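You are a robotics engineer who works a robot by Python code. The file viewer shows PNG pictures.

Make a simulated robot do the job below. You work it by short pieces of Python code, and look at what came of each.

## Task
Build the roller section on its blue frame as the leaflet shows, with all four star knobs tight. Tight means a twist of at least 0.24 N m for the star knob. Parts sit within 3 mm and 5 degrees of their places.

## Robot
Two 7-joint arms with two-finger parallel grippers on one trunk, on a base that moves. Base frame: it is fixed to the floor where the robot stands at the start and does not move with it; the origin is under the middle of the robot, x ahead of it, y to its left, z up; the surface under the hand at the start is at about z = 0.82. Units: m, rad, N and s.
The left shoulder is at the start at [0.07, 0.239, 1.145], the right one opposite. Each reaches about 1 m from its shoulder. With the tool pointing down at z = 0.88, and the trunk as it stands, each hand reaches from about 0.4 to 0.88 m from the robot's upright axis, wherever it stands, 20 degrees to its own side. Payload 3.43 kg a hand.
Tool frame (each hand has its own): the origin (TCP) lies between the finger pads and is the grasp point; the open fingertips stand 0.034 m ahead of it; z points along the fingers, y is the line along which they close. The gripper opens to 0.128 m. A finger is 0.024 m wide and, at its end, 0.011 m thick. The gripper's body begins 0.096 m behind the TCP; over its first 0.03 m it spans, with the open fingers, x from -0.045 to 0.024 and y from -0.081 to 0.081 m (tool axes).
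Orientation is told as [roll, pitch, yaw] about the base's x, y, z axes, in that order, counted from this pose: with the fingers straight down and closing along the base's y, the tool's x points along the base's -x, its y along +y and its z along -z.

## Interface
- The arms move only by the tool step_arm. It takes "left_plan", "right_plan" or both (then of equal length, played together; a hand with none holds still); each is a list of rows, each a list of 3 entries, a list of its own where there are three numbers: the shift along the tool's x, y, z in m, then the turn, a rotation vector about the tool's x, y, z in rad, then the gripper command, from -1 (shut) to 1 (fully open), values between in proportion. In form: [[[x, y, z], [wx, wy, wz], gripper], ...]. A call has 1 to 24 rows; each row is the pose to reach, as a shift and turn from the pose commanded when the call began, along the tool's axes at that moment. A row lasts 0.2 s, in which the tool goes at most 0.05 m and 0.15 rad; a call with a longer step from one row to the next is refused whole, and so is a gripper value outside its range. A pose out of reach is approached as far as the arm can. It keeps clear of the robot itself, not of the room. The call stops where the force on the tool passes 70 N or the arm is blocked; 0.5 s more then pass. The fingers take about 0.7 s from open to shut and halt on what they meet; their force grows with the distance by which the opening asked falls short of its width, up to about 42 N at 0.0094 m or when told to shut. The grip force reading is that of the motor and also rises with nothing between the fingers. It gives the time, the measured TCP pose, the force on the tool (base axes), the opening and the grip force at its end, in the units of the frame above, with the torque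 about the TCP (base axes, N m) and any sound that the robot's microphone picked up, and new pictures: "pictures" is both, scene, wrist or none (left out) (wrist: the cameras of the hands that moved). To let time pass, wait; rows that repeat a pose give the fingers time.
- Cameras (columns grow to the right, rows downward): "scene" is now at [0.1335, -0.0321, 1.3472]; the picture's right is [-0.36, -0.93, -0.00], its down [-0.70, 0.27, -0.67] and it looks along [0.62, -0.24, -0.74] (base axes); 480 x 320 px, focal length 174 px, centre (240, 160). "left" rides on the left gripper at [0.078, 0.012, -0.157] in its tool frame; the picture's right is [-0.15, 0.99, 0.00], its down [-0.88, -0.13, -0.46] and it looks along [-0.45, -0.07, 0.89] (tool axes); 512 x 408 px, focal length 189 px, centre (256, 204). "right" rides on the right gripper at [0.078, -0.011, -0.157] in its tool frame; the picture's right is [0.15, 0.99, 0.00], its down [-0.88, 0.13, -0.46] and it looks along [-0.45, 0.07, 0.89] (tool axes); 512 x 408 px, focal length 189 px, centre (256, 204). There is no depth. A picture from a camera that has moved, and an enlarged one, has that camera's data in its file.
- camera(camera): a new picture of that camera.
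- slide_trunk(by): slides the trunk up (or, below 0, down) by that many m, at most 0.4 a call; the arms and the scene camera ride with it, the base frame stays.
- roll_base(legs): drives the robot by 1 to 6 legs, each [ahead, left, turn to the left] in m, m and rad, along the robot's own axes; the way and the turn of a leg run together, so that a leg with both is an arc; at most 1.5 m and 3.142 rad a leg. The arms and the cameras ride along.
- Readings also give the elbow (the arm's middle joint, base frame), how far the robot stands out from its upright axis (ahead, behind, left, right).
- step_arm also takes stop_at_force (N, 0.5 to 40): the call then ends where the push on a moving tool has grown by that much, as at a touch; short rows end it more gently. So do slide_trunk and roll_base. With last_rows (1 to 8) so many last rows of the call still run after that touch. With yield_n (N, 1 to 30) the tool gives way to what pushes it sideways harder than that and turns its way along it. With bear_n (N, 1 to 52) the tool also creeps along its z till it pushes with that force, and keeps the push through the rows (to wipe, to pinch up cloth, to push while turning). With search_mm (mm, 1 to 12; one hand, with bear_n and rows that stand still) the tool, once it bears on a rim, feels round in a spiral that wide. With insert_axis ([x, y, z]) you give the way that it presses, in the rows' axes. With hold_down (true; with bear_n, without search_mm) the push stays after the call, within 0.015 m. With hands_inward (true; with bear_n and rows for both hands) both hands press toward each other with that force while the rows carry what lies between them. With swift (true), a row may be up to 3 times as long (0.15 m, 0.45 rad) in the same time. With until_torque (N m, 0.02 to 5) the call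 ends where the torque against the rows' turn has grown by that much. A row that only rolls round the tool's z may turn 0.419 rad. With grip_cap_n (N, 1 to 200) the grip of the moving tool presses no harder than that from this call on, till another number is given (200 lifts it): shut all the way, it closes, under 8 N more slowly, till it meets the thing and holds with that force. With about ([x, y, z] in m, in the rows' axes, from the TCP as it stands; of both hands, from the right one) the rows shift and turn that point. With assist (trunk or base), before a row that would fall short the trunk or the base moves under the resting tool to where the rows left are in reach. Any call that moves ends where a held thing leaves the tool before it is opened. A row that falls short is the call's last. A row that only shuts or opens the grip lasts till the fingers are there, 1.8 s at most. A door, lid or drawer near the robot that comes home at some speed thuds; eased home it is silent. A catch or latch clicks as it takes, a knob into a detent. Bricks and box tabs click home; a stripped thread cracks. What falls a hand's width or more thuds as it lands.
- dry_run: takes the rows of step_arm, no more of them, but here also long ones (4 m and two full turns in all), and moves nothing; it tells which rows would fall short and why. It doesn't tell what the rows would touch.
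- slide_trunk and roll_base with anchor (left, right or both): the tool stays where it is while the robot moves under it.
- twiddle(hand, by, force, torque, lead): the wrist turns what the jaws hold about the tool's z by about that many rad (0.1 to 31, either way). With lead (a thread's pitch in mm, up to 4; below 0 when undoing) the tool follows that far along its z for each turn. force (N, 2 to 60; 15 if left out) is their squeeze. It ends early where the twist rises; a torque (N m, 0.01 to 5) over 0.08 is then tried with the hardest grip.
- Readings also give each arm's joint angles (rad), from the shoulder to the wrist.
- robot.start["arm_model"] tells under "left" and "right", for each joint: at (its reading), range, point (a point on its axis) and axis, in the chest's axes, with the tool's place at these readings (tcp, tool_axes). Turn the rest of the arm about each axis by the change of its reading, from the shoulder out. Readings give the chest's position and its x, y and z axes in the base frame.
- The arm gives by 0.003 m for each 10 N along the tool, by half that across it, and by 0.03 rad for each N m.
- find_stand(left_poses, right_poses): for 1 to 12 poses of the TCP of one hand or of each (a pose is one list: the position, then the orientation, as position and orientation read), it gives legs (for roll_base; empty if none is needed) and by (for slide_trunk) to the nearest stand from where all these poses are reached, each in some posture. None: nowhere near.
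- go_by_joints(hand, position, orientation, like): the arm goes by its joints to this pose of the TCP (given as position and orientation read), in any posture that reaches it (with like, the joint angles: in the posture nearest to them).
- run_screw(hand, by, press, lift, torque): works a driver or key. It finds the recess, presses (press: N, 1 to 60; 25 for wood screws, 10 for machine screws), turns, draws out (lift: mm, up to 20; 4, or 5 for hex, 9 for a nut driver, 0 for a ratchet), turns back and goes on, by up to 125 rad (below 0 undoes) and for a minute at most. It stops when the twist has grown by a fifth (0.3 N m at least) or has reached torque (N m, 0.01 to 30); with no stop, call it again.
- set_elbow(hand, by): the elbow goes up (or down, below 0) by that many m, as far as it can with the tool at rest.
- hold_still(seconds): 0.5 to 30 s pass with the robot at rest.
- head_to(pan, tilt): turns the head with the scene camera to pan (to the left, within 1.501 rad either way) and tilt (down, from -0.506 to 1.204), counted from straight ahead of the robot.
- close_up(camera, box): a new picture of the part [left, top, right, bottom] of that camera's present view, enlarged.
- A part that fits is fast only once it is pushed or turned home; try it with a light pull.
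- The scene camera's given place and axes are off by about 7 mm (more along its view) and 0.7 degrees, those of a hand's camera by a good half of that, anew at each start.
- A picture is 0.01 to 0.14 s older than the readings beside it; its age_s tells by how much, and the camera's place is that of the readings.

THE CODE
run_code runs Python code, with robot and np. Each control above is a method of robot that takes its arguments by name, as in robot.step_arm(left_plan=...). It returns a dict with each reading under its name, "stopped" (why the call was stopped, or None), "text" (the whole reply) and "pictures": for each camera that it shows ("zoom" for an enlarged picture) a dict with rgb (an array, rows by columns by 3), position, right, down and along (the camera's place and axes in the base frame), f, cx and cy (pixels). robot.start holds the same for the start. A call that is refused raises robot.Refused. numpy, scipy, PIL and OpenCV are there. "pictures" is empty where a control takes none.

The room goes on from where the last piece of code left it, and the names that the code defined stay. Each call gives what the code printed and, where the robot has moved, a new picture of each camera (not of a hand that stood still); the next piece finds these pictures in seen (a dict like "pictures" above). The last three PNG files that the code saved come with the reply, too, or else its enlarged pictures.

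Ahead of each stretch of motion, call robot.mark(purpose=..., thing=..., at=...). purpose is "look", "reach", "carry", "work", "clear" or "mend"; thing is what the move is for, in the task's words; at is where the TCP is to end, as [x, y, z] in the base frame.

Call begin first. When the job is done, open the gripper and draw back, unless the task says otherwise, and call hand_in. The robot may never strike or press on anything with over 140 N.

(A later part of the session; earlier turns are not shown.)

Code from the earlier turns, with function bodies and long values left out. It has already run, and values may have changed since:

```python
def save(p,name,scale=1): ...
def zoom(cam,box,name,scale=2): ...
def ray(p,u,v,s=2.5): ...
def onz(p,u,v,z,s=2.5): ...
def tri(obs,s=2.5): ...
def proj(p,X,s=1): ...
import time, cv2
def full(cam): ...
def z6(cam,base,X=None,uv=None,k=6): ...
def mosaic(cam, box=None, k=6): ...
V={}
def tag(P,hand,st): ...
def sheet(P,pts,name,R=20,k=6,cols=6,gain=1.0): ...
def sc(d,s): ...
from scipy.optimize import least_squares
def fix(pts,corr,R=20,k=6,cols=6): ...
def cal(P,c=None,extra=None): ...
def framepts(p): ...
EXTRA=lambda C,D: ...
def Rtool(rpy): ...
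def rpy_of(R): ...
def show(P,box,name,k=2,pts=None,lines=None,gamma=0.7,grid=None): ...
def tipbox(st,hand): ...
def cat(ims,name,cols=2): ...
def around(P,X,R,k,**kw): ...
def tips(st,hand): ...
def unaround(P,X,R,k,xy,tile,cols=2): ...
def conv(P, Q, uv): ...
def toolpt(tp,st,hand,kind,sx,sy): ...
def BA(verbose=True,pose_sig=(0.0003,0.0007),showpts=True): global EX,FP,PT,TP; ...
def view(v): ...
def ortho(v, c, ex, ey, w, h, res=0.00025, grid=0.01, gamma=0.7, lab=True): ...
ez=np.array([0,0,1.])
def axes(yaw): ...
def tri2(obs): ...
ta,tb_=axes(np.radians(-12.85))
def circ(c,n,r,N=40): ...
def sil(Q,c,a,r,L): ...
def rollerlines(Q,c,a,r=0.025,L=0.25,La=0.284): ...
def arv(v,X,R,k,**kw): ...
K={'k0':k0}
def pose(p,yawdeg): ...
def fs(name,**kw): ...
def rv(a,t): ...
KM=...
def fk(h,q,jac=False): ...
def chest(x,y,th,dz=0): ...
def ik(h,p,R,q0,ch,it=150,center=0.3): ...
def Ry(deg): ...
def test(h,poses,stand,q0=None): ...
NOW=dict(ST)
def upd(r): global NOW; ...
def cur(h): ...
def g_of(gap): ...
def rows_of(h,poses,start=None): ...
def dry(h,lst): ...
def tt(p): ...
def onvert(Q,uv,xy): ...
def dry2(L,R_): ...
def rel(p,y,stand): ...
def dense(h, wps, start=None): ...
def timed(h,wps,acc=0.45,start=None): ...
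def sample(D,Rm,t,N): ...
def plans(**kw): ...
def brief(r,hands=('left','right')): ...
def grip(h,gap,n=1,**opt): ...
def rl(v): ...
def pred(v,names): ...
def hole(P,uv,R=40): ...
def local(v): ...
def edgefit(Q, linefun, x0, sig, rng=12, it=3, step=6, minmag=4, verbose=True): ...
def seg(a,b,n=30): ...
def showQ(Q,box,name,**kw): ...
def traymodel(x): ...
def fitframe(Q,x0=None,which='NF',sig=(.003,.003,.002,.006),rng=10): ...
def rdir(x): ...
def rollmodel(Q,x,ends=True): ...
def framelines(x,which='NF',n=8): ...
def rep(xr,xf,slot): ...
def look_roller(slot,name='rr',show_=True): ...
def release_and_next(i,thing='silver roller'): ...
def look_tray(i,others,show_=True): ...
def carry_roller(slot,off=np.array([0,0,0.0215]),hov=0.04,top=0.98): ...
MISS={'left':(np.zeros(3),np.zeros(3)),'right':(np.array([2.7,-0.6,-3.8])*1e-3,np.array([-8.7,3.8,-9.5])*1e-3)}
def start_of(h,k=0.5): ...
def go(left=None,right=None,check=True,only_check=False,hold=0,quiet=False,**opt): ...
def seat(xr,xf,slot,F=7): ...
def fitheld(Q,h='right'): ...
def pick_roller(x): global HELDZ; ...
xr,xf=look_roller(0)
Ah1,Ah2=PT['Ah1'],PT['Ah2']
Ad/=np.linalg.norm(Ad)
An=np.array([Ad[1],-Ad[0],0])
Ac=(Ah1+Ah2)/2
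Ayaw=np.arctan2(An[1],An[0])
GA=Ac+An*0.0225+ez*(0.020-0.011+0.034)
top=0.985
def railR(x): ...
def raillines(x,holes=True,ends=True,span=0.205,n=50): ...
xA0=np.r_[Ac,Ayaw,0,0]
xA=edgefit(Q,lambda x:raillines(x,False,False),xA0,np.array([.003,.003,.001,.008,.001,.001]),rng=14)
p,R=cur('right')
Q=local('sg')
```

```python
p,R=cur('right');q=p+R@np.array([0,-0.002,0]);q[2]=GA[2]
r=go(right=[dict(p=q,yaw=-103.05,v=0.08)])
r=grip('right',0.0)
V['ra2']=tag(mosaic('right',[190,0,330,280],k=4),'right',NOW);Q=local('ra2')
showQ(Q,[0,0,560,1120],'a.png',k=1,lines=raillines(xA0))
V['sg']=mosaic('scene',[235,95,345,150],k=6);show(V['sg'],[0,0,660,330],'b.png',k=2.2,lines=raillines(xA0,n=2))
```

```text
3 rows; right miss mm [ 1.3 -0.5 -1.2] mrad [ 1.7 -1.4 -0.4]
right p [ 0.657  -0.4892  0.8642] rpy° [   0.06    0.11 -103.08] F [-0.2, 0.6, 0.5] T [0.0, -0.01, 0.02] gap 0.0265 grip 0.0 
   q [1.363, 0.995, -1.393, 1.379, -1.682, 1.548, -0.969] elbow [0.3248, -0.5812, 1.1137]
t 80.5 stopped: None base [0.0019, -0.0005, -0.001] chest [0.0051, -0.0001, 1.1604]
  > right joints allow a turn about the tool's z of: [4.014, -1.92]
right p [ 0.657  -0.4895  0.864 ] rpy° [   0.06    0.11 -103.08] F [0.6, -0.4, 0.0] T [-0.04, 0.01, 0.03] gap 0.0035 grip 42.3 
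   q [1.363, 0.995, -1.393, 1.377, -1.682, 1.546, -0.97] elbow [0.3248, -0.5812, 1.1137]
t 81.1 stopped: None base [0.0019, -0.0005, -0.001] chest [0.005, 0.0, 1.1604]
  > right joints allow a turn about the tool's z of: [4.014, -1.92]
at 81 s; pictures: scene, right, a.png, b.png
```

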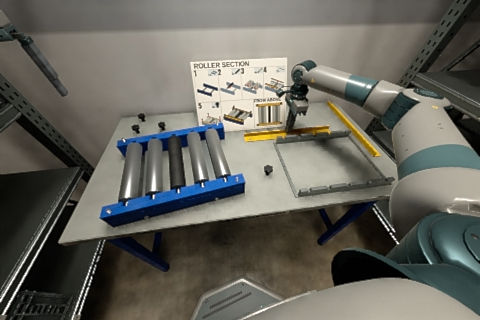

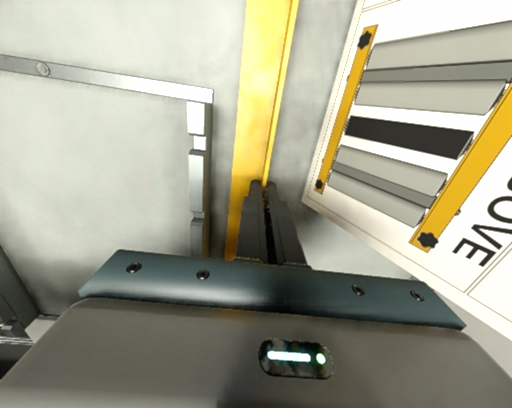

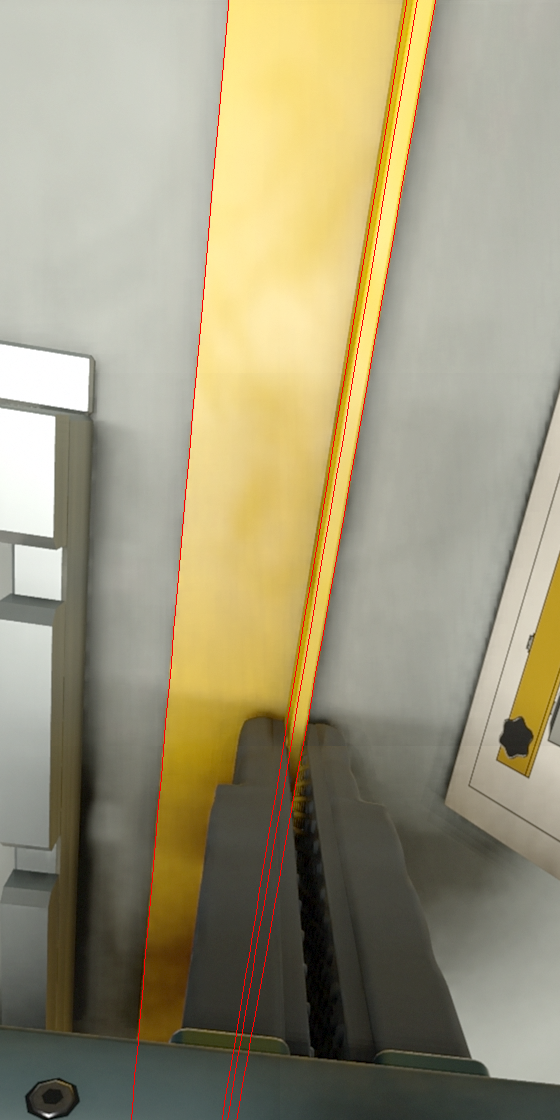

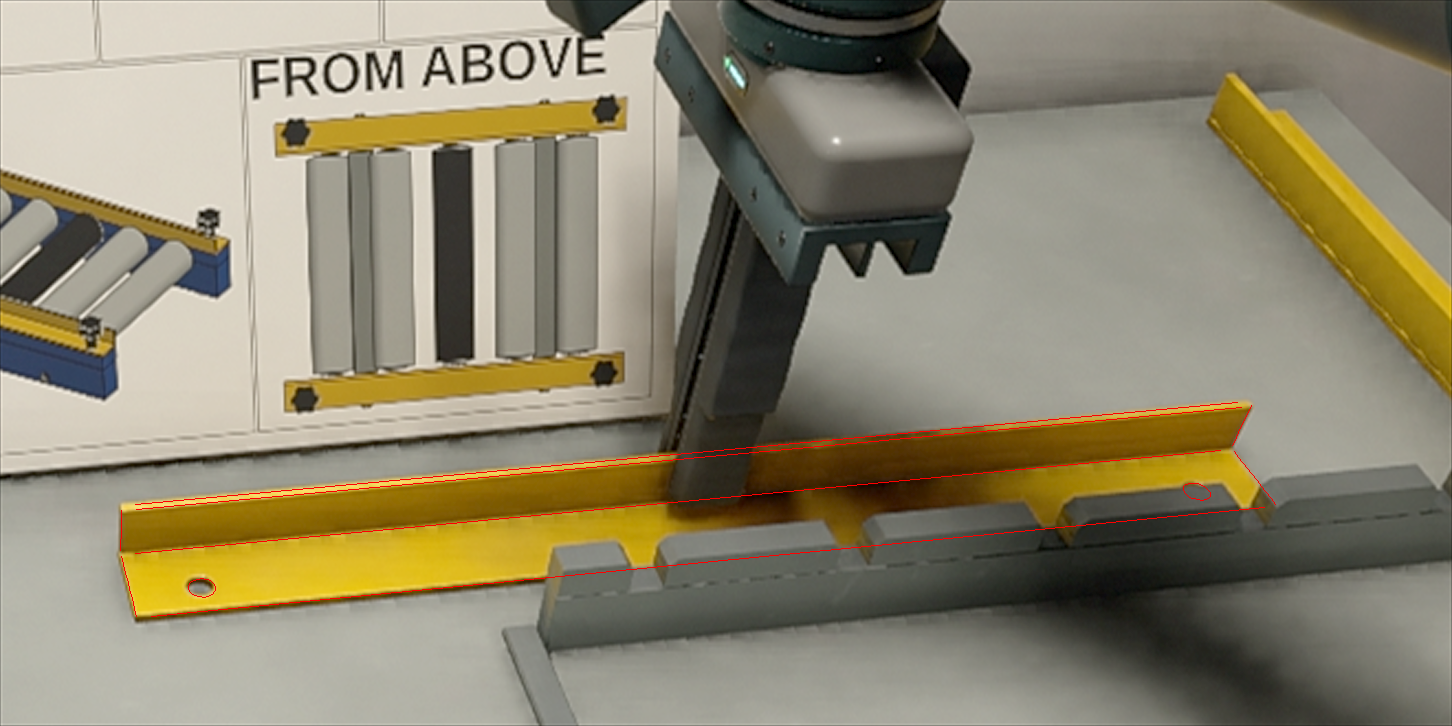

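```python
fc=np.array([0.6046,0.0235,0.8937]);FYAW=-0.0818;fa,fb=axes(FYAW);fy=np.degrees(FYAW)
def stud(n,x=None):
    c,yw=(fc,FYAW) if x is None else (np.array(x[:3]),x[3]);a,b=axes(yw)
    return c+a*0.1523*(1 if n[0]=='F' else -1)+b*0.1851*(1 if n[1]=='L' else -1)
p,R=cur('right');INH=R.T@(Ac-p);INH[1]=-0.0225;print(INH)
Rn=Ry(fy-90);seatN=fc-fa*0.1523+0.003*ez-Rn@INH;print(seatN)
robot.mark(purpose='carry',thing='yellow rail',at=seatN.tolist())
r=go(right=[dict(p=p+0.02*ez,r=0,v=0.1),dict(p=[p[0],p[1],0.995],r=0.035,v=0.2),dict(p=[seatN[0],seatN[1],0.995],R=Rn,r=0.025,v=0.2),dict(p=seatN+0.024*ez,v=0.1)])
```

```text
[ 0.0008 -0.0225  0.0416]
[0.4752 0.0333 0.9383]
20 rows; right miss mm [-0.8 -0.9 -2.9] mrad [-3.6  5.3  3.6]
right p [0.4744 0.0324 0.9594] rpy° [ -0.29  -0.23 -94.48] F [0.0, 0.0, -2.3] T [-0.04, -0.04, -0.05] gap 0.0035 grip 41.7 
   q [1.573, 0.222, -1.452, 1.963, -1.52, 1.682, 0.25] elbow [0.4951, -0.3025, 1.1624]
t 86.3 stopped: None base [0.0019, -0.0005, -0.001] chest [0.0055, 0.0013, 1.1565]
  > right joints allow a turn about the tool's z of: [2.793, -3.142]
at 86 s; pictures: scene, right
```

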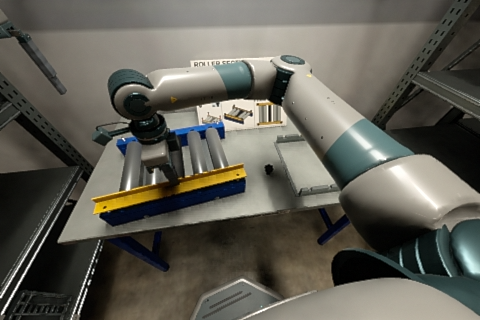

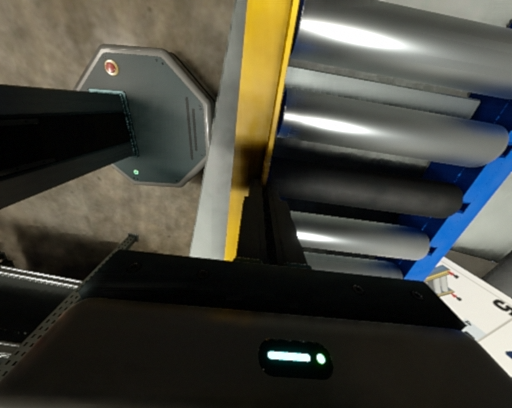

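```python
def snap(Q,img,lines,rr,minmag=4):
    idx=[];N=[];Tg=[];s=np.arange(-rr,rr+.01,.25)
    for li,l in enumerate(lines):
        u=proj(Q,np.array(l));t=np.gradient(u,axis=0);t/=np.linalg.norm(t,axis=1)[:,None]+1e-9;n=np.stack([-t[:,1],t[:,0]],1)
        q=u[:,None]+s[None,:,None]*n[:,None]-0.5
        pr=cv2.remap(img,q[...,0].astype(np.float32),q[...,1].astype(np.float32),cv2.INTER_CUBIC,borderMode=cv2.BORDER_REPLICATE)
        g=np.linalg.norm(pr[:,4:]-pr[:,:-4],axis=2);j=g.argmax(1)
        for i in range(len(u)):
            if 0<u[i,0]<img.shape[1] and 0<u[i,1]<img.shape[0] and g[i,j[i]]>minmag and 0<j[i]<g.shape[1]-1:
                idx.append((li,i));N.append(n[i]);Tg.append(u[i]+n[i]*s[j[i]+2])
    return idx,np.array(N),np.array(Tg)
def prep(Q): return cv2.GaussianBlur(255*(Q['rgb']/255.)**0.6,(0,0),0.9).astype(np.float32)
def multifit(names,linefun,x0,sig,rng=(8,5,3,2.5),esig=(0.002,0.002)):
    # linefun(x,Q) -> polylines in the frame's world; each view gets its own small pose offset
    imgs={v:prep(V[v]) for v in names};n=len(x0);z=np.r_[x0,np.zeros(6*len(names))];z0=z.copy()
    sg=np.r_[sig,np.tile([esig[0]]*3+[esig[1]]*3,len(names))]
    Qof=lambda z,i:cal(V[names[i]],None,z[n+6*i:n+6*i+6])
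    for rr in rng:
        M=[snap(Qof(z,i),imgs[v],linefun(z[:n],Qof(z,i)),rr) for i,v in enumerate(names)]
        def res(z):
            o=[]
            for i in range(len(names)):
                idx,N,Tg=M[i]
                if not len(idx): continue
                Q=Qof(z,i);U=[proj(Q,np.array(l)) for l in linefun(z[:n],Q)];u=np.array([U[a][b] for a,b in idx]);e=((u-Tg)*N).sum(1)
                o.append(np.sign(e)*np.sqrt(np.log1p(e*e)))
            return np.concatenate(o+[(z-z0)/sg])
        sol=least_squares(res,z,x_scale=sg);z=sol.x
    sd=np.sqrt(np.diag(np.linalg.pinv(sol.jac.T@sol.jac)))
    print('views',{v:(len(M[i][0]),(z[n+6*i:n+6*i+6]*1e3).round(1).tolist()) for i,v in enumerate(names)},'sd',(sd[:n]*1e3).round(2))
    return z[:n],{v:Qof(z,i) for i,v in enumerate(names)}
def studlines(Q,x=None):
    L=[]
    for n in('NL','NR','FL','FR'):
        c=stud(n,x);L+=[seg(*l,6) for l in sil(Q,c+0.008*ez,ez,0.003,0.009)]
    return L
def beamlines(x=None):
    if x is None: x=np.r_[fc,FYAW]
    c=np.array(x[:3]);a,b=axes(x[3]);P=lambda u,v,w=0:c+a*u+b*v+w*ez;L=framelines(x)
    for t in(-0.21,0.21):
        L.append(seg(P(-0.164,t,-.004),P(-0.164,t,-.064),16))
    return L
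def seated_rollers(Q):
    return [seg(*l) for i in range(-2,3) for l in sil(Q,fc+fb*0.075*i-0.015*ez,fa,0.025,0.2)]
V['n_s']=mosaic('scene',[85,110,255,235],k=6);V['n_r']=mosaic('right',[200,0,512,280],k=3);V['n_l']=mosaic('left',[0,0,240,200],k=4)
p,R=cur('right');x0=np.r_[p+R@INH,NOW['right_orientation'][2]+np.pi/2,0,0]
xr,Qs_=multifit(['n_s','n_r','n_l'],lambda x,Q:raillines(x)+beamlines()+studlines(Q),x0,np.array([.002,.002,.001,.006,.01,.02]))
def railrep(xr,beam):
    R=railR(xr)
    for s in(1,-1):
        h=xr[:3]+R@[0,s*0.1851,-0.003];n=min((beam+'L',beam+'R'),key=lambda n:np.linalg.norm(stud(n)-h));d=h-stud(n)
        print(n,'hole - stud: across %.1f along %.1f, underside over beam %.1f mm'%(d@fa*1e3,d@fb*1e3,d[2]*1e3))
    print('vs reading',((xr-x0)*1e3).round(1))
railrep(xr,'N')
Q=Qs_['n_s'];showQ(Q,[0,0,1020,750],'a.png',k=1.6,lines=raillines(xr)+beamlines()+studlines(Q))
Q=Qs_['n_r'];a_=showQ(Q,[0,0,936,840],None,k=0.9,lines=raillines(xr)+beamlines())
Q=Qs_['n_l'];b_=showQ(Q,[0,0,960,800],None,k=0.9,lines=raillines(xr)+beamlines());cat([a_,b_],'b.png')
```

```text
views {'n_s': (493, [1.0, -0.3, 1.9, -1.3, 3.5, -1.2]), 'n_r': (137, [1.0, 0.7, -1.9, 0.4, -0.8, 0.4]), 'n_l': (312, [0.2, 0.6, 0.3, -1.0, -0.5, 1.5])} sd [0.07 0.17 0.14 0.74 1.2  3.82]
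NL hole - stud: across -0.3 along -1.7, underside over beam 20.0 mm
NR hole - stud: across 1.2 along -1.7, underside over beam 22.4 mm
vs reading [ 1.3 -0.6 -0.   0.6 -6.6  5.4]
at 86 s; pictures: a.png, b.png
```

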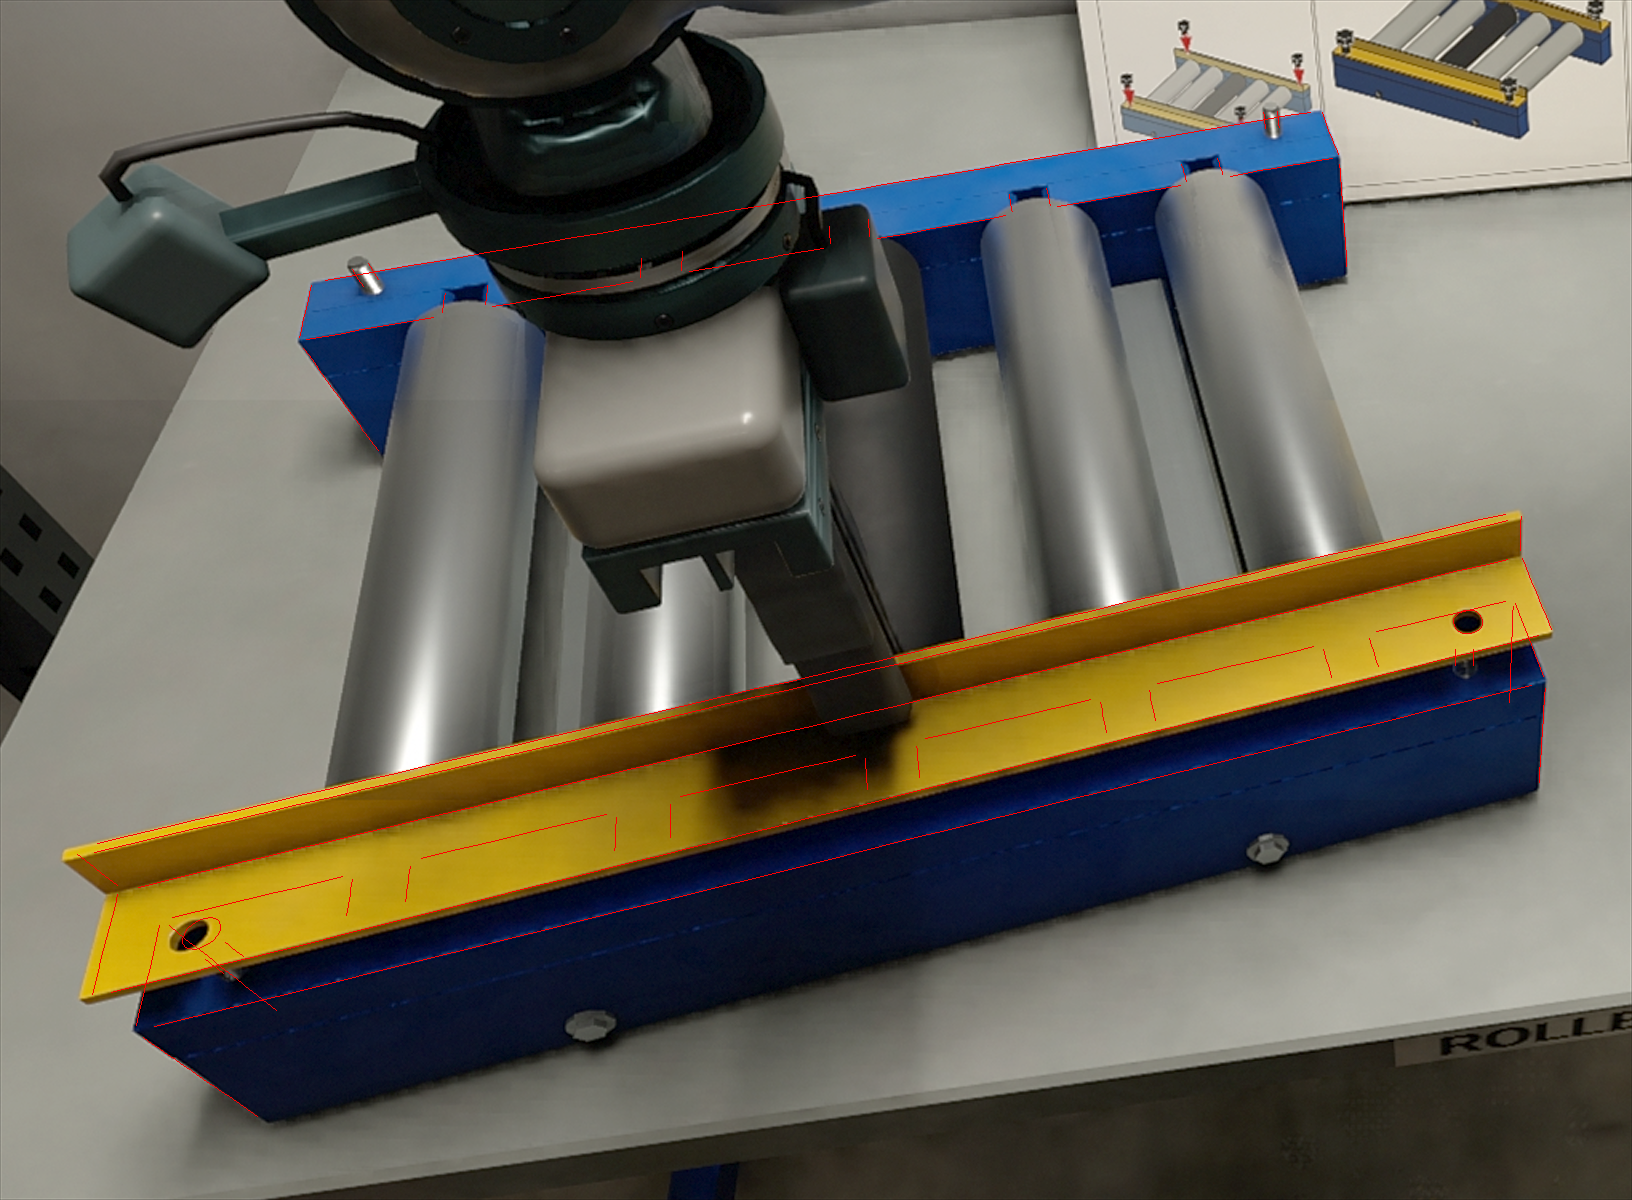

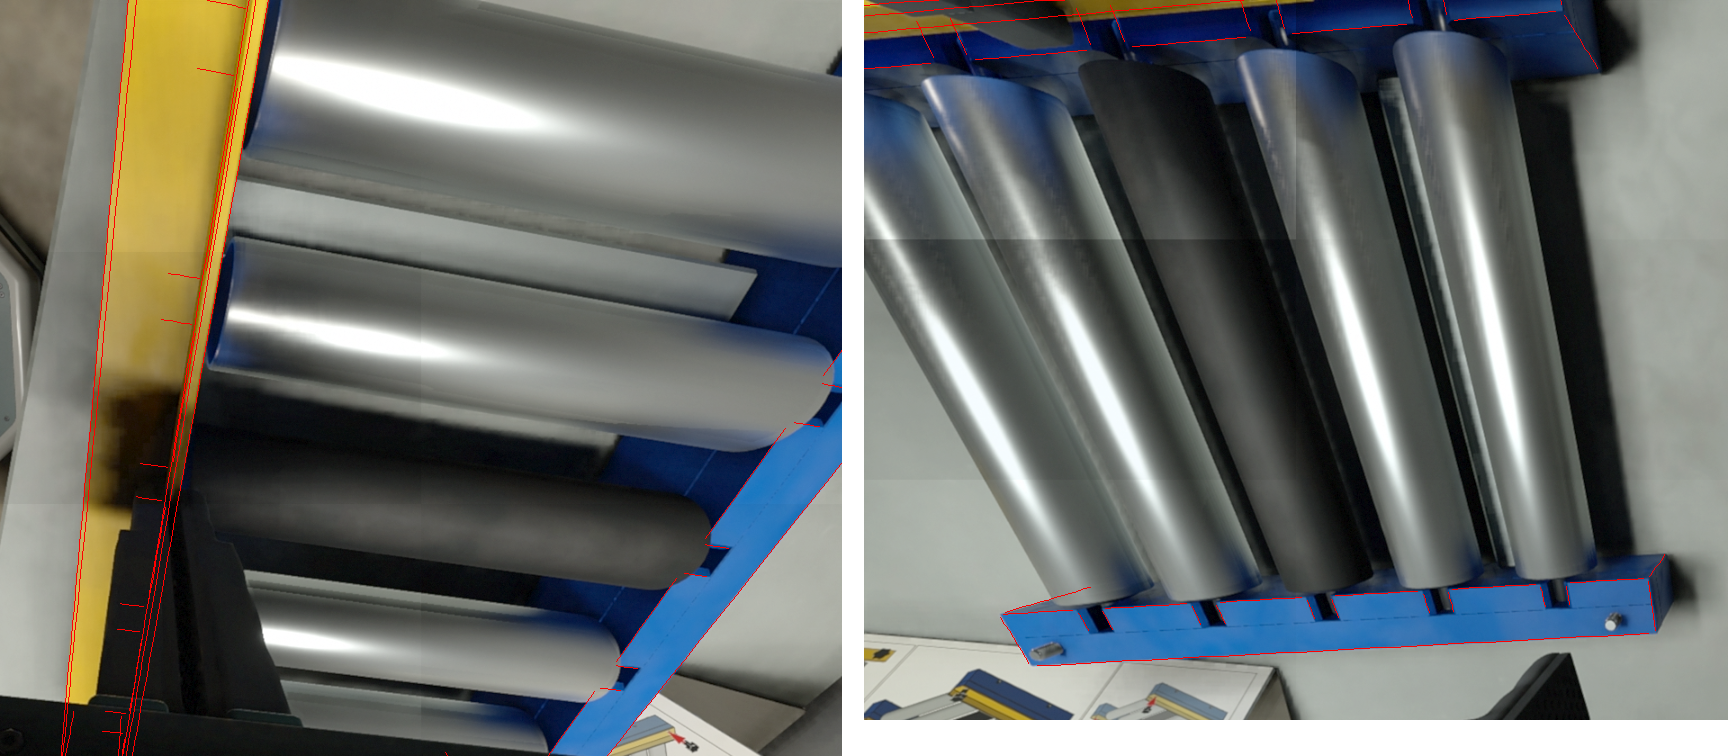

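```python
def classes(Q):
    c=cv2.GaussianBlur(Q['rgb'].astype(np.float32),(0,0),0.8);r,g,b=c[...,0],c[...,1],c[...,2]
    return dict(b=((b>1.5*r+6)&(b>g*1.12)).astype(np.uint8),y=((r>1.6*b+10)&(g>1.3*b)).astype(np.uint8))
def snap2(Q,img,cl,lines,kinds,rr,minmag=3):
    idx,N,Tg=snap(Q,img,lines,rr,minmag)
    if not len(idx): return idx,N,Tg
    H,W=img.shape[:2]
    def at(m,u): return m[np.clip(u[:,1].astype(int),0,H-1),np.clip(u[:,0].astype(int),0,W-1)]>0
    yb=[at(cl[k],Tg+3*N)|at(cl[k],Tg-3*N) for k in'yb'];kd=np.array([kinds[a] for a,b in idx])
    ok=np.where(kd=='y',yb[0],np.where(kd=='b',yb[1]&~yb[0],~yb[0]))
    return [i for i,o in zip(idx,ok) if o],N[ok],Tg[ok]
def multifit(names,linefun,x0,sig,rng=(8,5,3,2.5),esig=(0.002,0.002),pts=None,xinit=None):
    imgs={v:prep(V[v]) for v in names};cls={v:classes(V[v]) for v in names};n=len(x0);z0=np.r_[x0,np.zeros(6*len(names))];z=z0.copy()
    if xinit is not None: z[:n]=xinit
    sg=np.r_[sig,np.tile([esig[0]]*3+[esig[1]]*3,len(names))]
    Qof=lambda z,i:cal(V[names[i]],None,z[n+6*i:n+6*i+6])
    def flat(G): return [l for k in G for l in G[k]],[k for k in G for l in G[k]]
    for rr in rng:
        M=[snap2(Qof(z,i),imgs[v],cls[v],*flat(linefun(z[:n],Qof(z,i))),rr) for i,v in enumerate(names)]
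        def res(z):
            o=[]
            for i in range(len(names)):
                idx,N,Tg=M[i];Q=Qof(z,i)
                for v,f,uv in pts or []:
                    if v==names[i]: o.append((proj(Q,f(z[:n]))-uv)/0.2)
                if not len(idx): continue
                U=[proj(Q,np.array(l)) for l in flat(linefun(z[:n],Q))[0]];u=np.array([U[a][b] for a,b in idx]);e=((u-Tg)*N).sum(1)
                o.append(np.sign(e)*np.sqrt(np.log1p(e*e)))
            return np.concatenate(o+[(z-z0)/sg])
        sol=least_squares(res,z,x_scale=sg);z=sol.x
    sd=np.sqrt(np.diag(np.linalg.pinv(sol.jac.T@sol.jac)))
    print('views',{v:(len(M[i][0]),(z[n+6*i:n+6*i+6]*1e3).round(1).tolist()) for i,v in enumerate(names)},'sd',(sd[:n]*1e3).round(2))
    return z[:n],{v:Qof(z,i) for i,v in enumerate(names)}
hL=hole(V['n_s'],(189/1.6,936/1.6),R=22);hR=hole(V['n_s'],(1467/1.6,622/1.6),R=14);print(hL,hR)
hp=lambda s:(lambda x:x[:3]+railR(x)@[0,s*0.1851,0])
xr,Qs_=multifit(['n_s','n_r','n_l'],lambda x,Q:dict(y=raillines(x),b=beamlines()),x0,np.array([.002,.002,.001,.006,.01,.02]),pts=[('n_s',hp(1),hL),('n_s',hp(-1),hR)])
railrep(xr,'N')
Q=Qs_['n_s'];Q['cam']='none'
cat([around(Q,stud(n)+0.01*ez,90,4,lines=raillines(xr)+beamlines()+studlines(Q)) for n in('NL','NR')],'a.png')
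Q=Qs_['n_r'];a_=showQ(Q,[0,0,500,840],'b.png',k=1.2,lines=raillines(xr))
```

```text
[118.3142 584.7158] [917.2289 388.3756]
views {'n_s': (470, [1.0, -0.4, 1.6, -1.2, 3.2, -1.0]), 'n_r': (114, [-0.5, 1.2, 0.5, 1.2, 1.7, 0.7]), 'n_l': (273, [-0.1, 0.6, 0.3, -1.0, -1.0, 1.7])} sd [0.12 0.18 0.19 1.08 1.59 4.12]
NL hole - stud: across -2.5 along -0.9, underside over beam 23.1 mm
NR hole - stud: across -0.8 along -0.9, underside over beam 25.2 mm
vs reading [-0.7  0.3  2.9  1.  -5.8 10.9]
at 86 s; pictures: a.png, b.png
```

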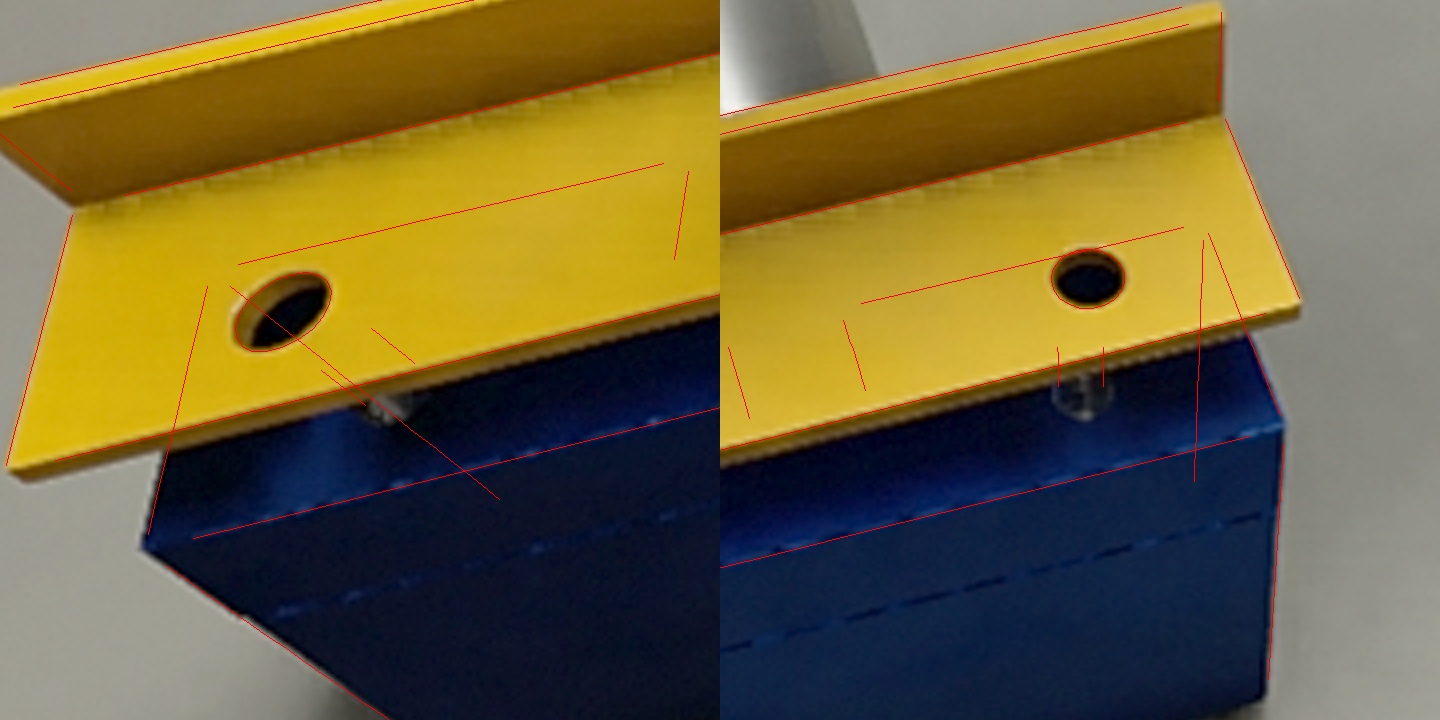

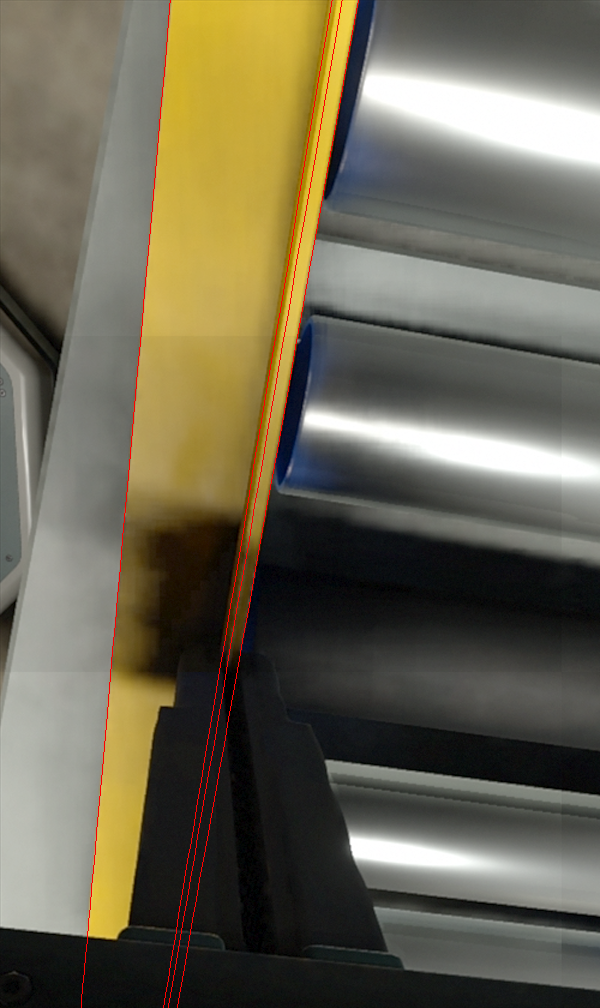

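```python
p,R=cur('right');R2=rv(ez,-0.0043)@rv(fa,0.005)@rv(fb,-0.005)@R
q=p+fa*0.0013+fb*0.0008
MISS['right']=(MISS['right'][0]*0.5,MISS['right'][1]*0.5)
r=go(right=[dict(p=q-0.005*ez,R=R2,r=0.001,v=0.015),dict(p=q-0.0225*ez,v=0.025)],stop_at_force=3)
V['n_s']=mosaic('scene',[85,150,255,235],k=6);show(V['n_s'],[0,0,1020,510],'a.png',k=1.6)
```

```text
6 rows; right miss mm [-2.3  1.7  2.3] mrad [ 0.8 -3.1 -4.7]
right p [0.4735 0.0348 0.9392] rpy° [  0.17   0.11 -95.  ] F [0.3, 0.1, -3.3] T [0.06, -0.05, 0.04] gap 0.0035 grip 42.2 
   q [1.543, 0.225, -1.478, 1.972, -1.571, 1.66, 0.262] elbow [0.4943, -0.3035, 1.1488]
t 88.4 stopped: stopped in row 6 (right hand): the force on the tool changed by as much as was asked; the commanded pose now lies on the row's line, as far along as the tool got base [0.0019, -0.0005, -0.001] chest [0.0056, 0.0014, 1.1564]
  > right joints allow a turn about the tool's z of: [2.618, -3.142]
  > stopped in row 6 (right hand): the force on the tool changed by as much as was asked; the commanded pose now lies on the row's line, as far along as the tool got
at 88 s; pictures: scene, right, a.png
```

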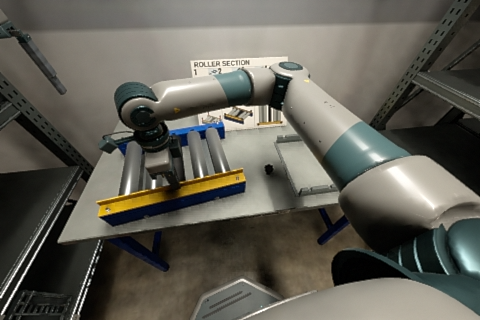

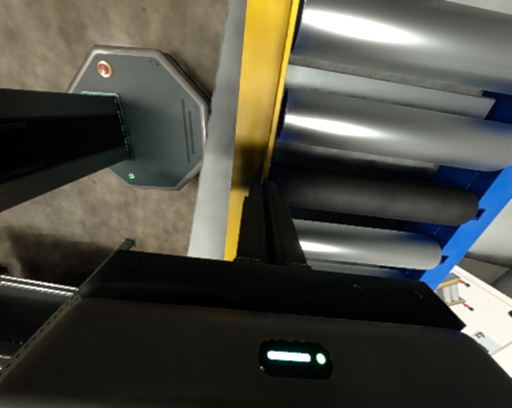

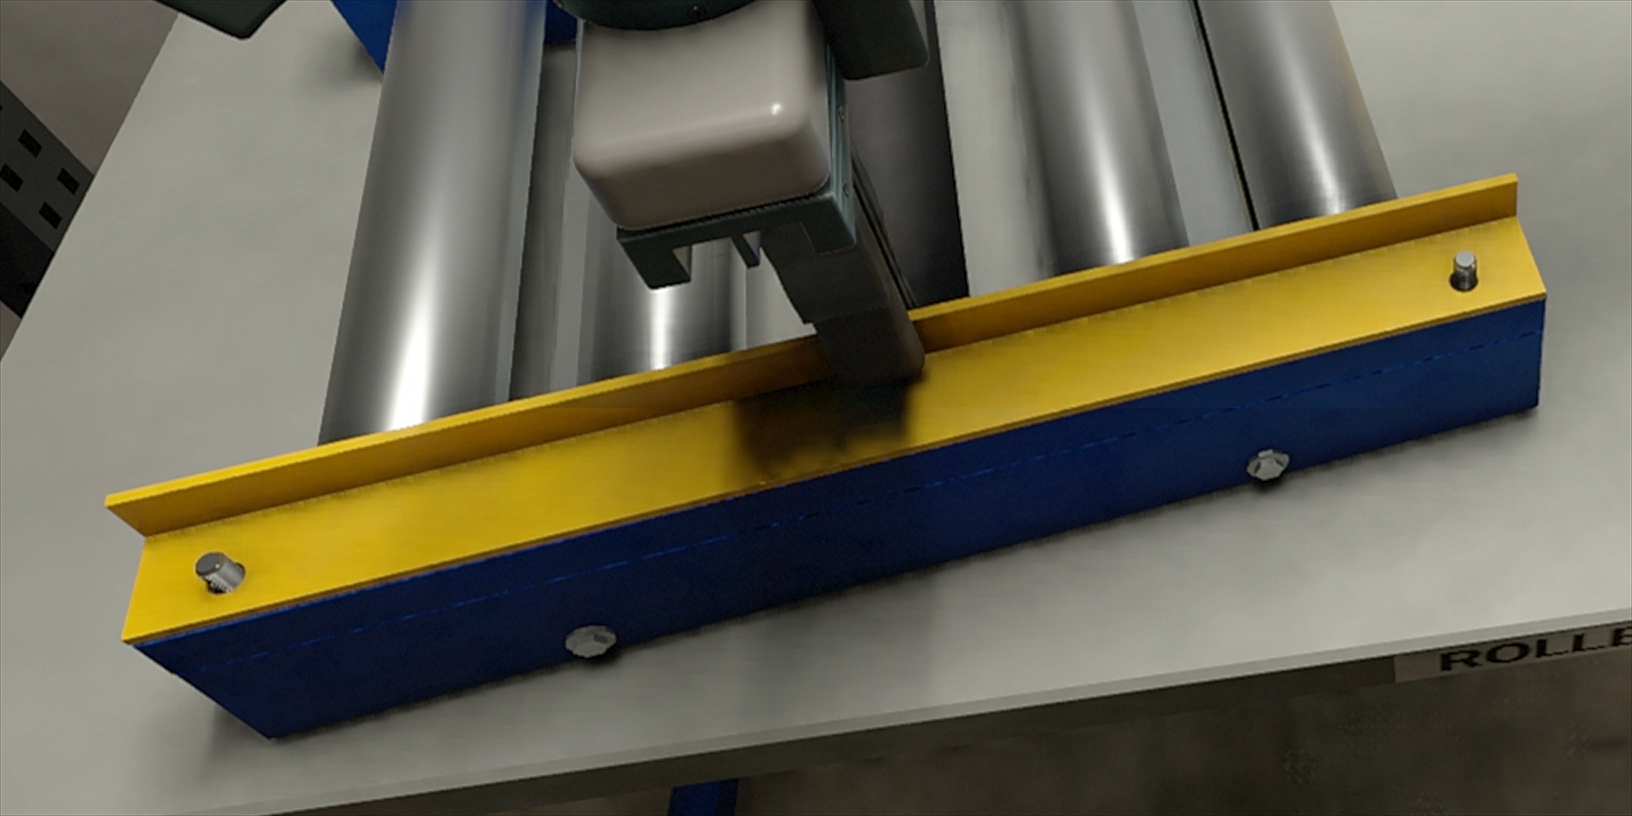

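```python
Bd,Bn=axes(np.radians(-13.1));Bh1=PT['Bh1'];Bc=Bh1+Bd*0.1851;Bc[2]=0.8222;GB=Bc+Bn*0.0225+0.0425*ez
seatF=fc+fa*(0.1523-0.0225)+0.0455*ez
def T(a,b,z): return ta*a+tb_*b+z*ez
def rel(p,y,stand):
    x0,y0,th=stand;bx,by,bth=NOW['robot x, y, heading'];q=rv(ez,bth-th)@(np.array(p)-[x0,y0,0]);return q+[bx,by,0],y-np.degrees(th-bth)
def unrel(p,stand):
    x0,y0,th=stand;bx,by,bth=NOW['robot x, y, heading'];return rv(ez,th-bth)@(np.array(p)-[bx,by,0])+[x0,y0,0]
qR=np.array(NOW['right_joint angles']);qL=np.array(NOW['left_joint angles'])
def test(h,poses,stand,q0=None):
    q=KM[h]['at'] if q0 is None else q0;ch=chest(*stand)
    for nm,p,y in poses:
        q,e,m,el=ik(h,p,Ry(y),q,ch);print(f'  {nm:6s}',q.round(2),'err %.3f'%e,'margin %.2f j%d'%(m.min(),m.argmin()+1),'elbow(t)',tt(el))
for stand in[(0.23,-0.12,0),(0.225,-0.12,-0.08)]:
    print('==',stand,'left rides to',tt(unrel(cur('left')[0],stand)),'right',tt(unrel(cur('right')[0],stand)))
    test('right',[('mid',T(.70,-.3,1.0),-130),('B',GB,-193),('F',seatF,fy-90)],(*stand,0.012),qR)
    test('left',[('k3',K['k3']+.021*ez,-6),('k1',K['k1']+.021*ez,8),('k2',K['k2']+.021*ez,5),('FL',stud('FL')+.06*ez,0),('FR',stud('FR')+.06*ez,0)],(*stand,0.012),qL)
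    p,R=cur('right')
    seq=[(p+.06*ez,-95)]+[rel(a,b,stand) for a,b in[(T(.72,-.35,1.0),-150),(GB+.1*ez,-193),(GB,-193),(GB+.13*ez,-193),(T(.69,-.56,.995),-150),(T(.71,-.4,.995),-103),(T(.73,0,.995),-97),(seatF+.05*ez,fy-90),(seatF,fy-90)]]
    dry2([rel((0.90,0.22,1.03),0,stand)]*len(seq),seq)
```

```text
== (0.23, -0.12, 0) left rides to [0.889 0.403 1.15 ] right [0.703 0.074 0.939]
  mid    [ 1.95  1.22 -1.73  2.43 -1.34  1.6   0.33] err 0.000 margin 0.08 j4 elbow(t) [ 0.621 -0.628  1.218]
  B      [ 0.95  1.74 -1.22  1.8  -1.53  1.29  0.3 ] err 0.000 margin 0.71 j4 elbow(t) [ 0.437 -0.707  1.191]
  F      [ 1.75 -0.02 -1.74  1.64 -1.4   1.39  0.14] err 0.000 margin 0.39 j2 elbow(t) [ 0.773 -0.152  1.23 ]
  k3     [ 1.55  0.46 -1.67  0.97 -1.52  1.47 -2.74] err 0.000 margin 0.26 j7 elbow(t) [0.616 0.429 1.145]
  k1     [ 1.58  0.71 -1.71  1.44 -1.55  1.44 -2.27] err 0.000 margin 0.57 j6 elbow(t) [0.545 0.508 1.156]
  k2     [ 1.59  0.55 -1.73  1.53 -1.55  1.42 -2.08] err 0.000 margin 0.59 j6 elbow(t) [0.592 0.46  1.161]
  FL     [ 1.77  0.98 -1.75  1.98 -1.47  1.52 -2.16] err 0.000 margin 0.49 j6 elbow(t) [0.443 0.571 1.204]
  FR     [ 1.79  0.17 -1.75  1.8  -1.39  1.39 -1.55] err 0.000 margin 0.57 j2 elbow(t) [0.663 0.314 1.246]
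every row is in reach
== (0.225, -0.12, -0.08) left rides to [0.92 0.35 1.15] right [0.708 0.036 0.939]
  mid    [ 1.94  1.09 -1.75  2.36 -1.35  1.56  0.3 ] err 0.000 margin 0.15 j4 elbow(t) [ 0.61  -0.626  1.233]
  B      [ 1.13  1.6  -1.3   1.76 -1.59  1.41  0.32] err 0.000 margin 0.60 j6 elbow(t) [ 0.431 -0.716  1.157]
  F      [ 1.74 -0.11 -1.72  1.55 -1.39  1.4   0.06] err 0.000 margin 0.29 j2 elbow(t) [ 0.749 -0.157  1.225]
  k3     [ 1.55  0.59 -1.68  1.06 -1.53  1.46 -2.7 ] err 0.000 margin 0.30 j7 elbow(t) [0.619 0.443 1.147]
  k1     [ 1.58  0.82 -1.7   1.5  -1.56  1.44 -2.24] err 0.000 margin 0.56 j6 elbow(t) [0.548 0.515 1.154]
  k2     [ 1.59  0.67 -1.73  1.59 -1.56  1.43 -2.05] err 0.000 margin 0.58 j6 elbow(t) [0.598 0.468 1.16 ]
  FL     [ 1.77  1.1  -1.74  2.02 -1.48  1.54 -2.14] err 0.000 margin 0.47 j6 elbow(t) [0.445 0.574 1.197]
  FR     [ 1.79  0.26 -1.76  1.85 -1.4   1.39 -1.51] err 0.000 margin 0.62 j6 elbow(t) [0.676 0.318 1.245]
every row is in reach
at 88 s; pictures: scene
```

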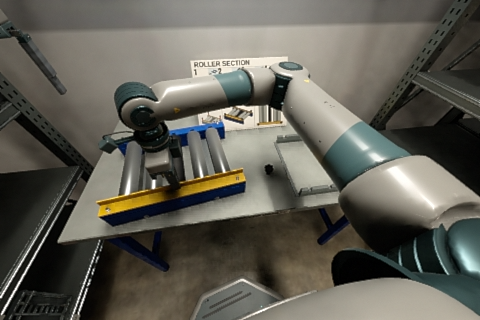

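```python
p,R=cur('right')
robot.mark(purpose='clear',thing='yellow rail',at=(p+0.06*ez).tolist())
r=go(right=[dict(p=p+0.001*ez,gap=0.02,r=0,v=0.003),dict(p=p+0.012*ez,gap=0.026,r=0,v=0.05),dict(p=p+0.062*ez,v=0.2)])
V['n_s']=mosaic('scene',[85,150,255,235],k=6);show(V['n_s'],[0,0,1020,510],'a.png',k=1.6)
```

```text
6 rows; right miss mm [ 1.  -1.2  0. ] mrad [-1.8  2.2  0. ]
right p [0.4745 0.0336 1.0012] rpy° [  0.06   0.   -95.  ] F [-0.3, 0.5, 0.3] T [-0.03, 0.05, -0.01] gap 0.0262 grip 0.1 
   q [1.63, 0.218, -1.403, 1.95, -1.456, 1.717, 0.258] elbow [0.4958, -0.301, 1.1871]
t 90.6 stopped: None base [0.0019, -0.0005, -0.001] chest [0.0054, 0.0014, 1.1565]
  > right joints allow a turn about the tool's z of: [2.793, -3.142]
at 91 s; pictures: scene, right, a.png
```

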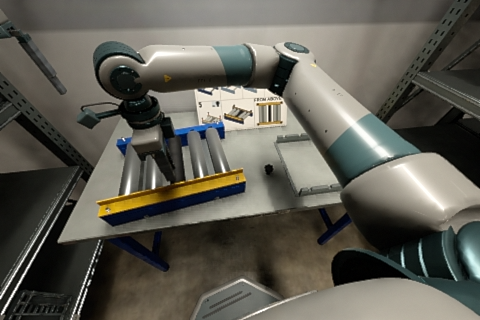

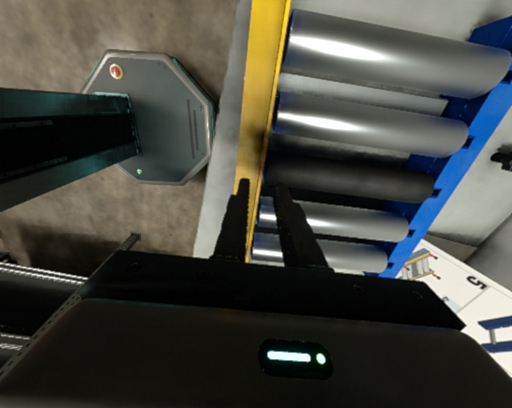

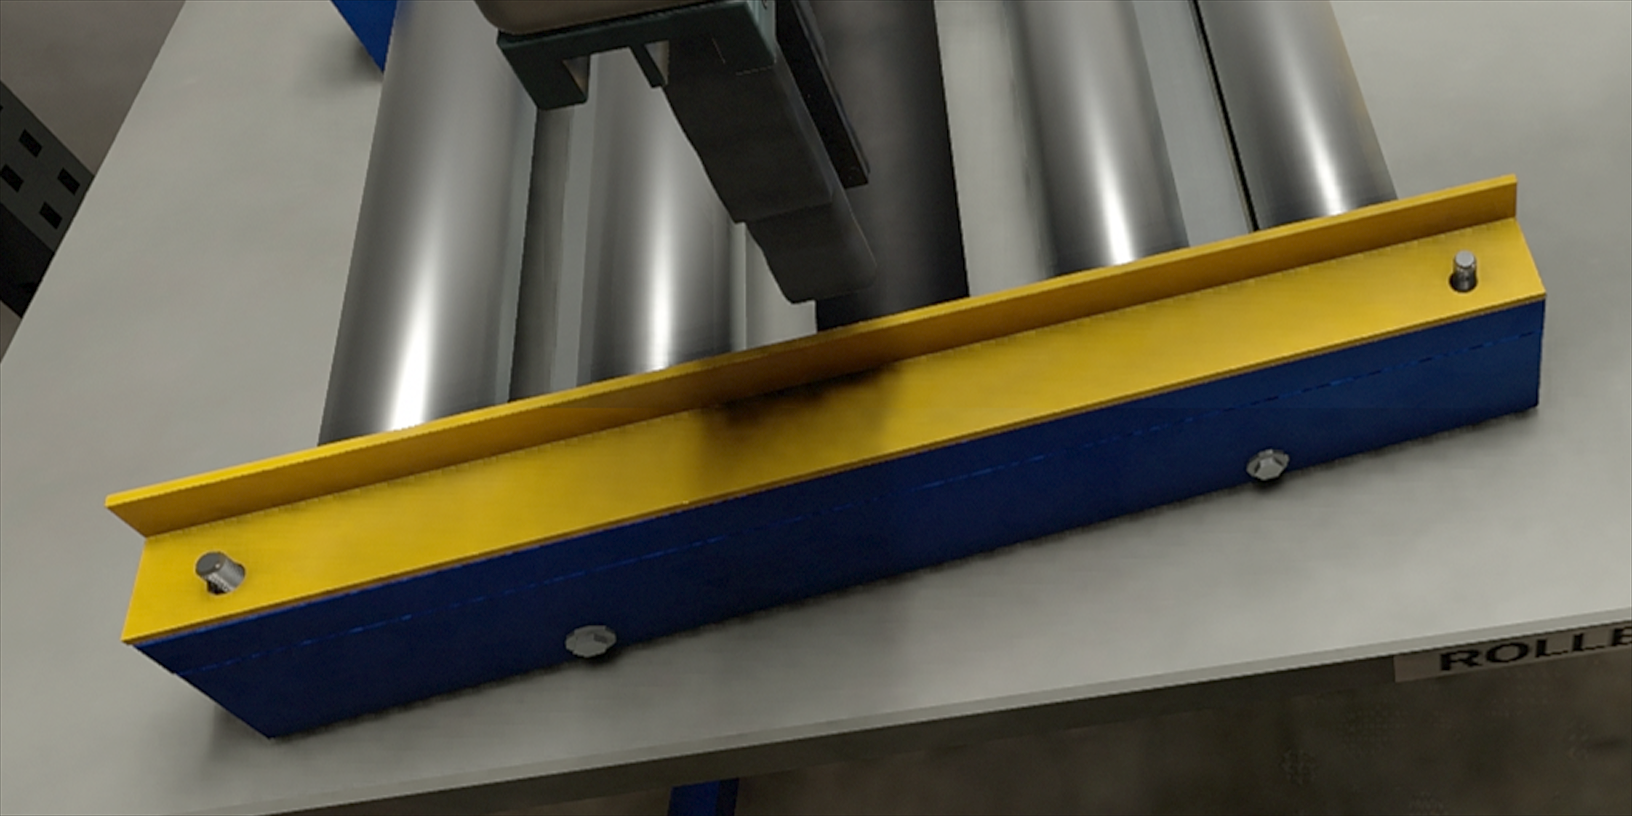

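```python
robot.mark(purpose='reach',thing='second yellow rail',at=GB.tolist())
r=upd(robot.roll_base(legs=[[0.221,-0.129,-0.05]]));brief(r);print(tt(cur('left')[0]),tt(cur('right')[0]),r['stands out'])
MISS={h:(np.zeros(3),np.zeros(3)) for h in MISS}
```

```text
left p [0.9599 0.1389 1.1514] rpy° [-0.06 -0.06 -3.09] F [0.1, -0.5, -0.1] T [0.0, -0.02, -0.01] gap 0.1283 grip 0.0 
   q [1.955, 0.562, -1.656, 1.049, -1.349, 1.829, -2.641] elbow [0.6622, 0.2834, 1.2961]
right p [ 0.6902 -0.128   0.9998] rpy° [  0.11   0.   -97.98] F [0.1, 0.2, -0.7] T [-0.04, -0.02, 0.0] gap 0.0262 grip 0.1 
   q [1.628, 0.218, -1.403, 1.95, -1.456, 1.717, 0.258] elbow [0.6917, -0.461, 1.1871]
t 93.3 stopped: None base [0.2127, -0.1338, -0.055] chest [0.2214, -0.1338, 1.1554]
[0.905 0.349 1.151] [0.701 0.029 1.   ] [0.781, 0.299, 0.515, 0.366]
at 93 s; pictures: scene, right, left
```

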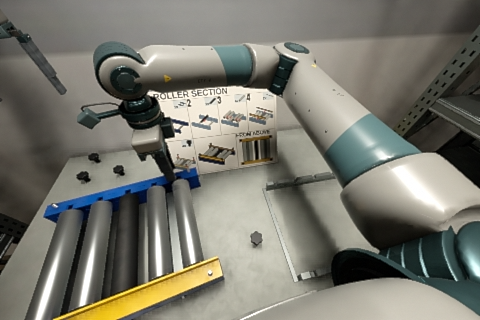

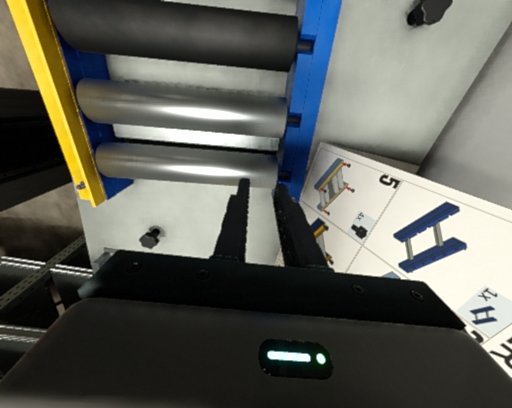

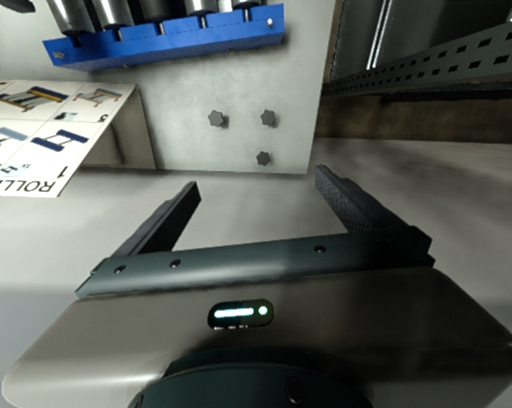

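```python
V['f_l']=tag(mosaic('left',[20,0,440,200],k=6),'left',NOW);V['f_r']=mosaic('right',[0,0,512,260],k=3);V['f_s']=mosaic('scene',[10,120,290,320],k=4)
nearrail=np.r_[fc-fa*0.1523+0.003*ez,FYAW,0,0]
xr,Qs_=multifit(['f_s','f_r','f_l'],lambda x,Q:dict(y=raillines(x),b=beamlines()),nearrail,np.array([.001,.001,.001,.003,.002,.005]),rng=(16,10,6,3,2.5),esig=(0.005,0.004))
railrep(xr,'N')
Q=Qs_['f_l'];showQ(Q,[0,0,2520,1200],'a.png',k=0.65,lines=beamlines()+[circ(K[n],ez,0.017) for n in('k1','k2','k3')]+[[T(0.99,0,0.8192),T(0.99,0.487,0.8192)],[T(1.0,0.5,0),T(1.0,1.5,0)]])
showQ(Qs_['f_s'],[0,0,1120,800],'b.png',k=1.2,lines=beamlines()+raillines(xr))
```

```text
views {'f_s': (356, [1.9, -1.4, 0.5, -0.7, 3.1, -0.3]), 'f_r': (176, [-1.4, -2.3, -1.0, 1.4, -4.5, 1.7]), 'f_l': (152, [-0.4, 0.9, -0.6, -2.6, -0.3, -2.2])} sd [0.24 0.18 0.62 0.84 1.57 2.65]
NL hole - stud: across 0.3 along 0.6, underside over beam -1.0 mm
NR hole - stud: across -0.2 along 0.6, underside over beam -1.0 mm
vs reading [  1.1   1.6 -22.2  -4.8   0.    3.6]
at 93 s; pictures: a.png, b.png
```

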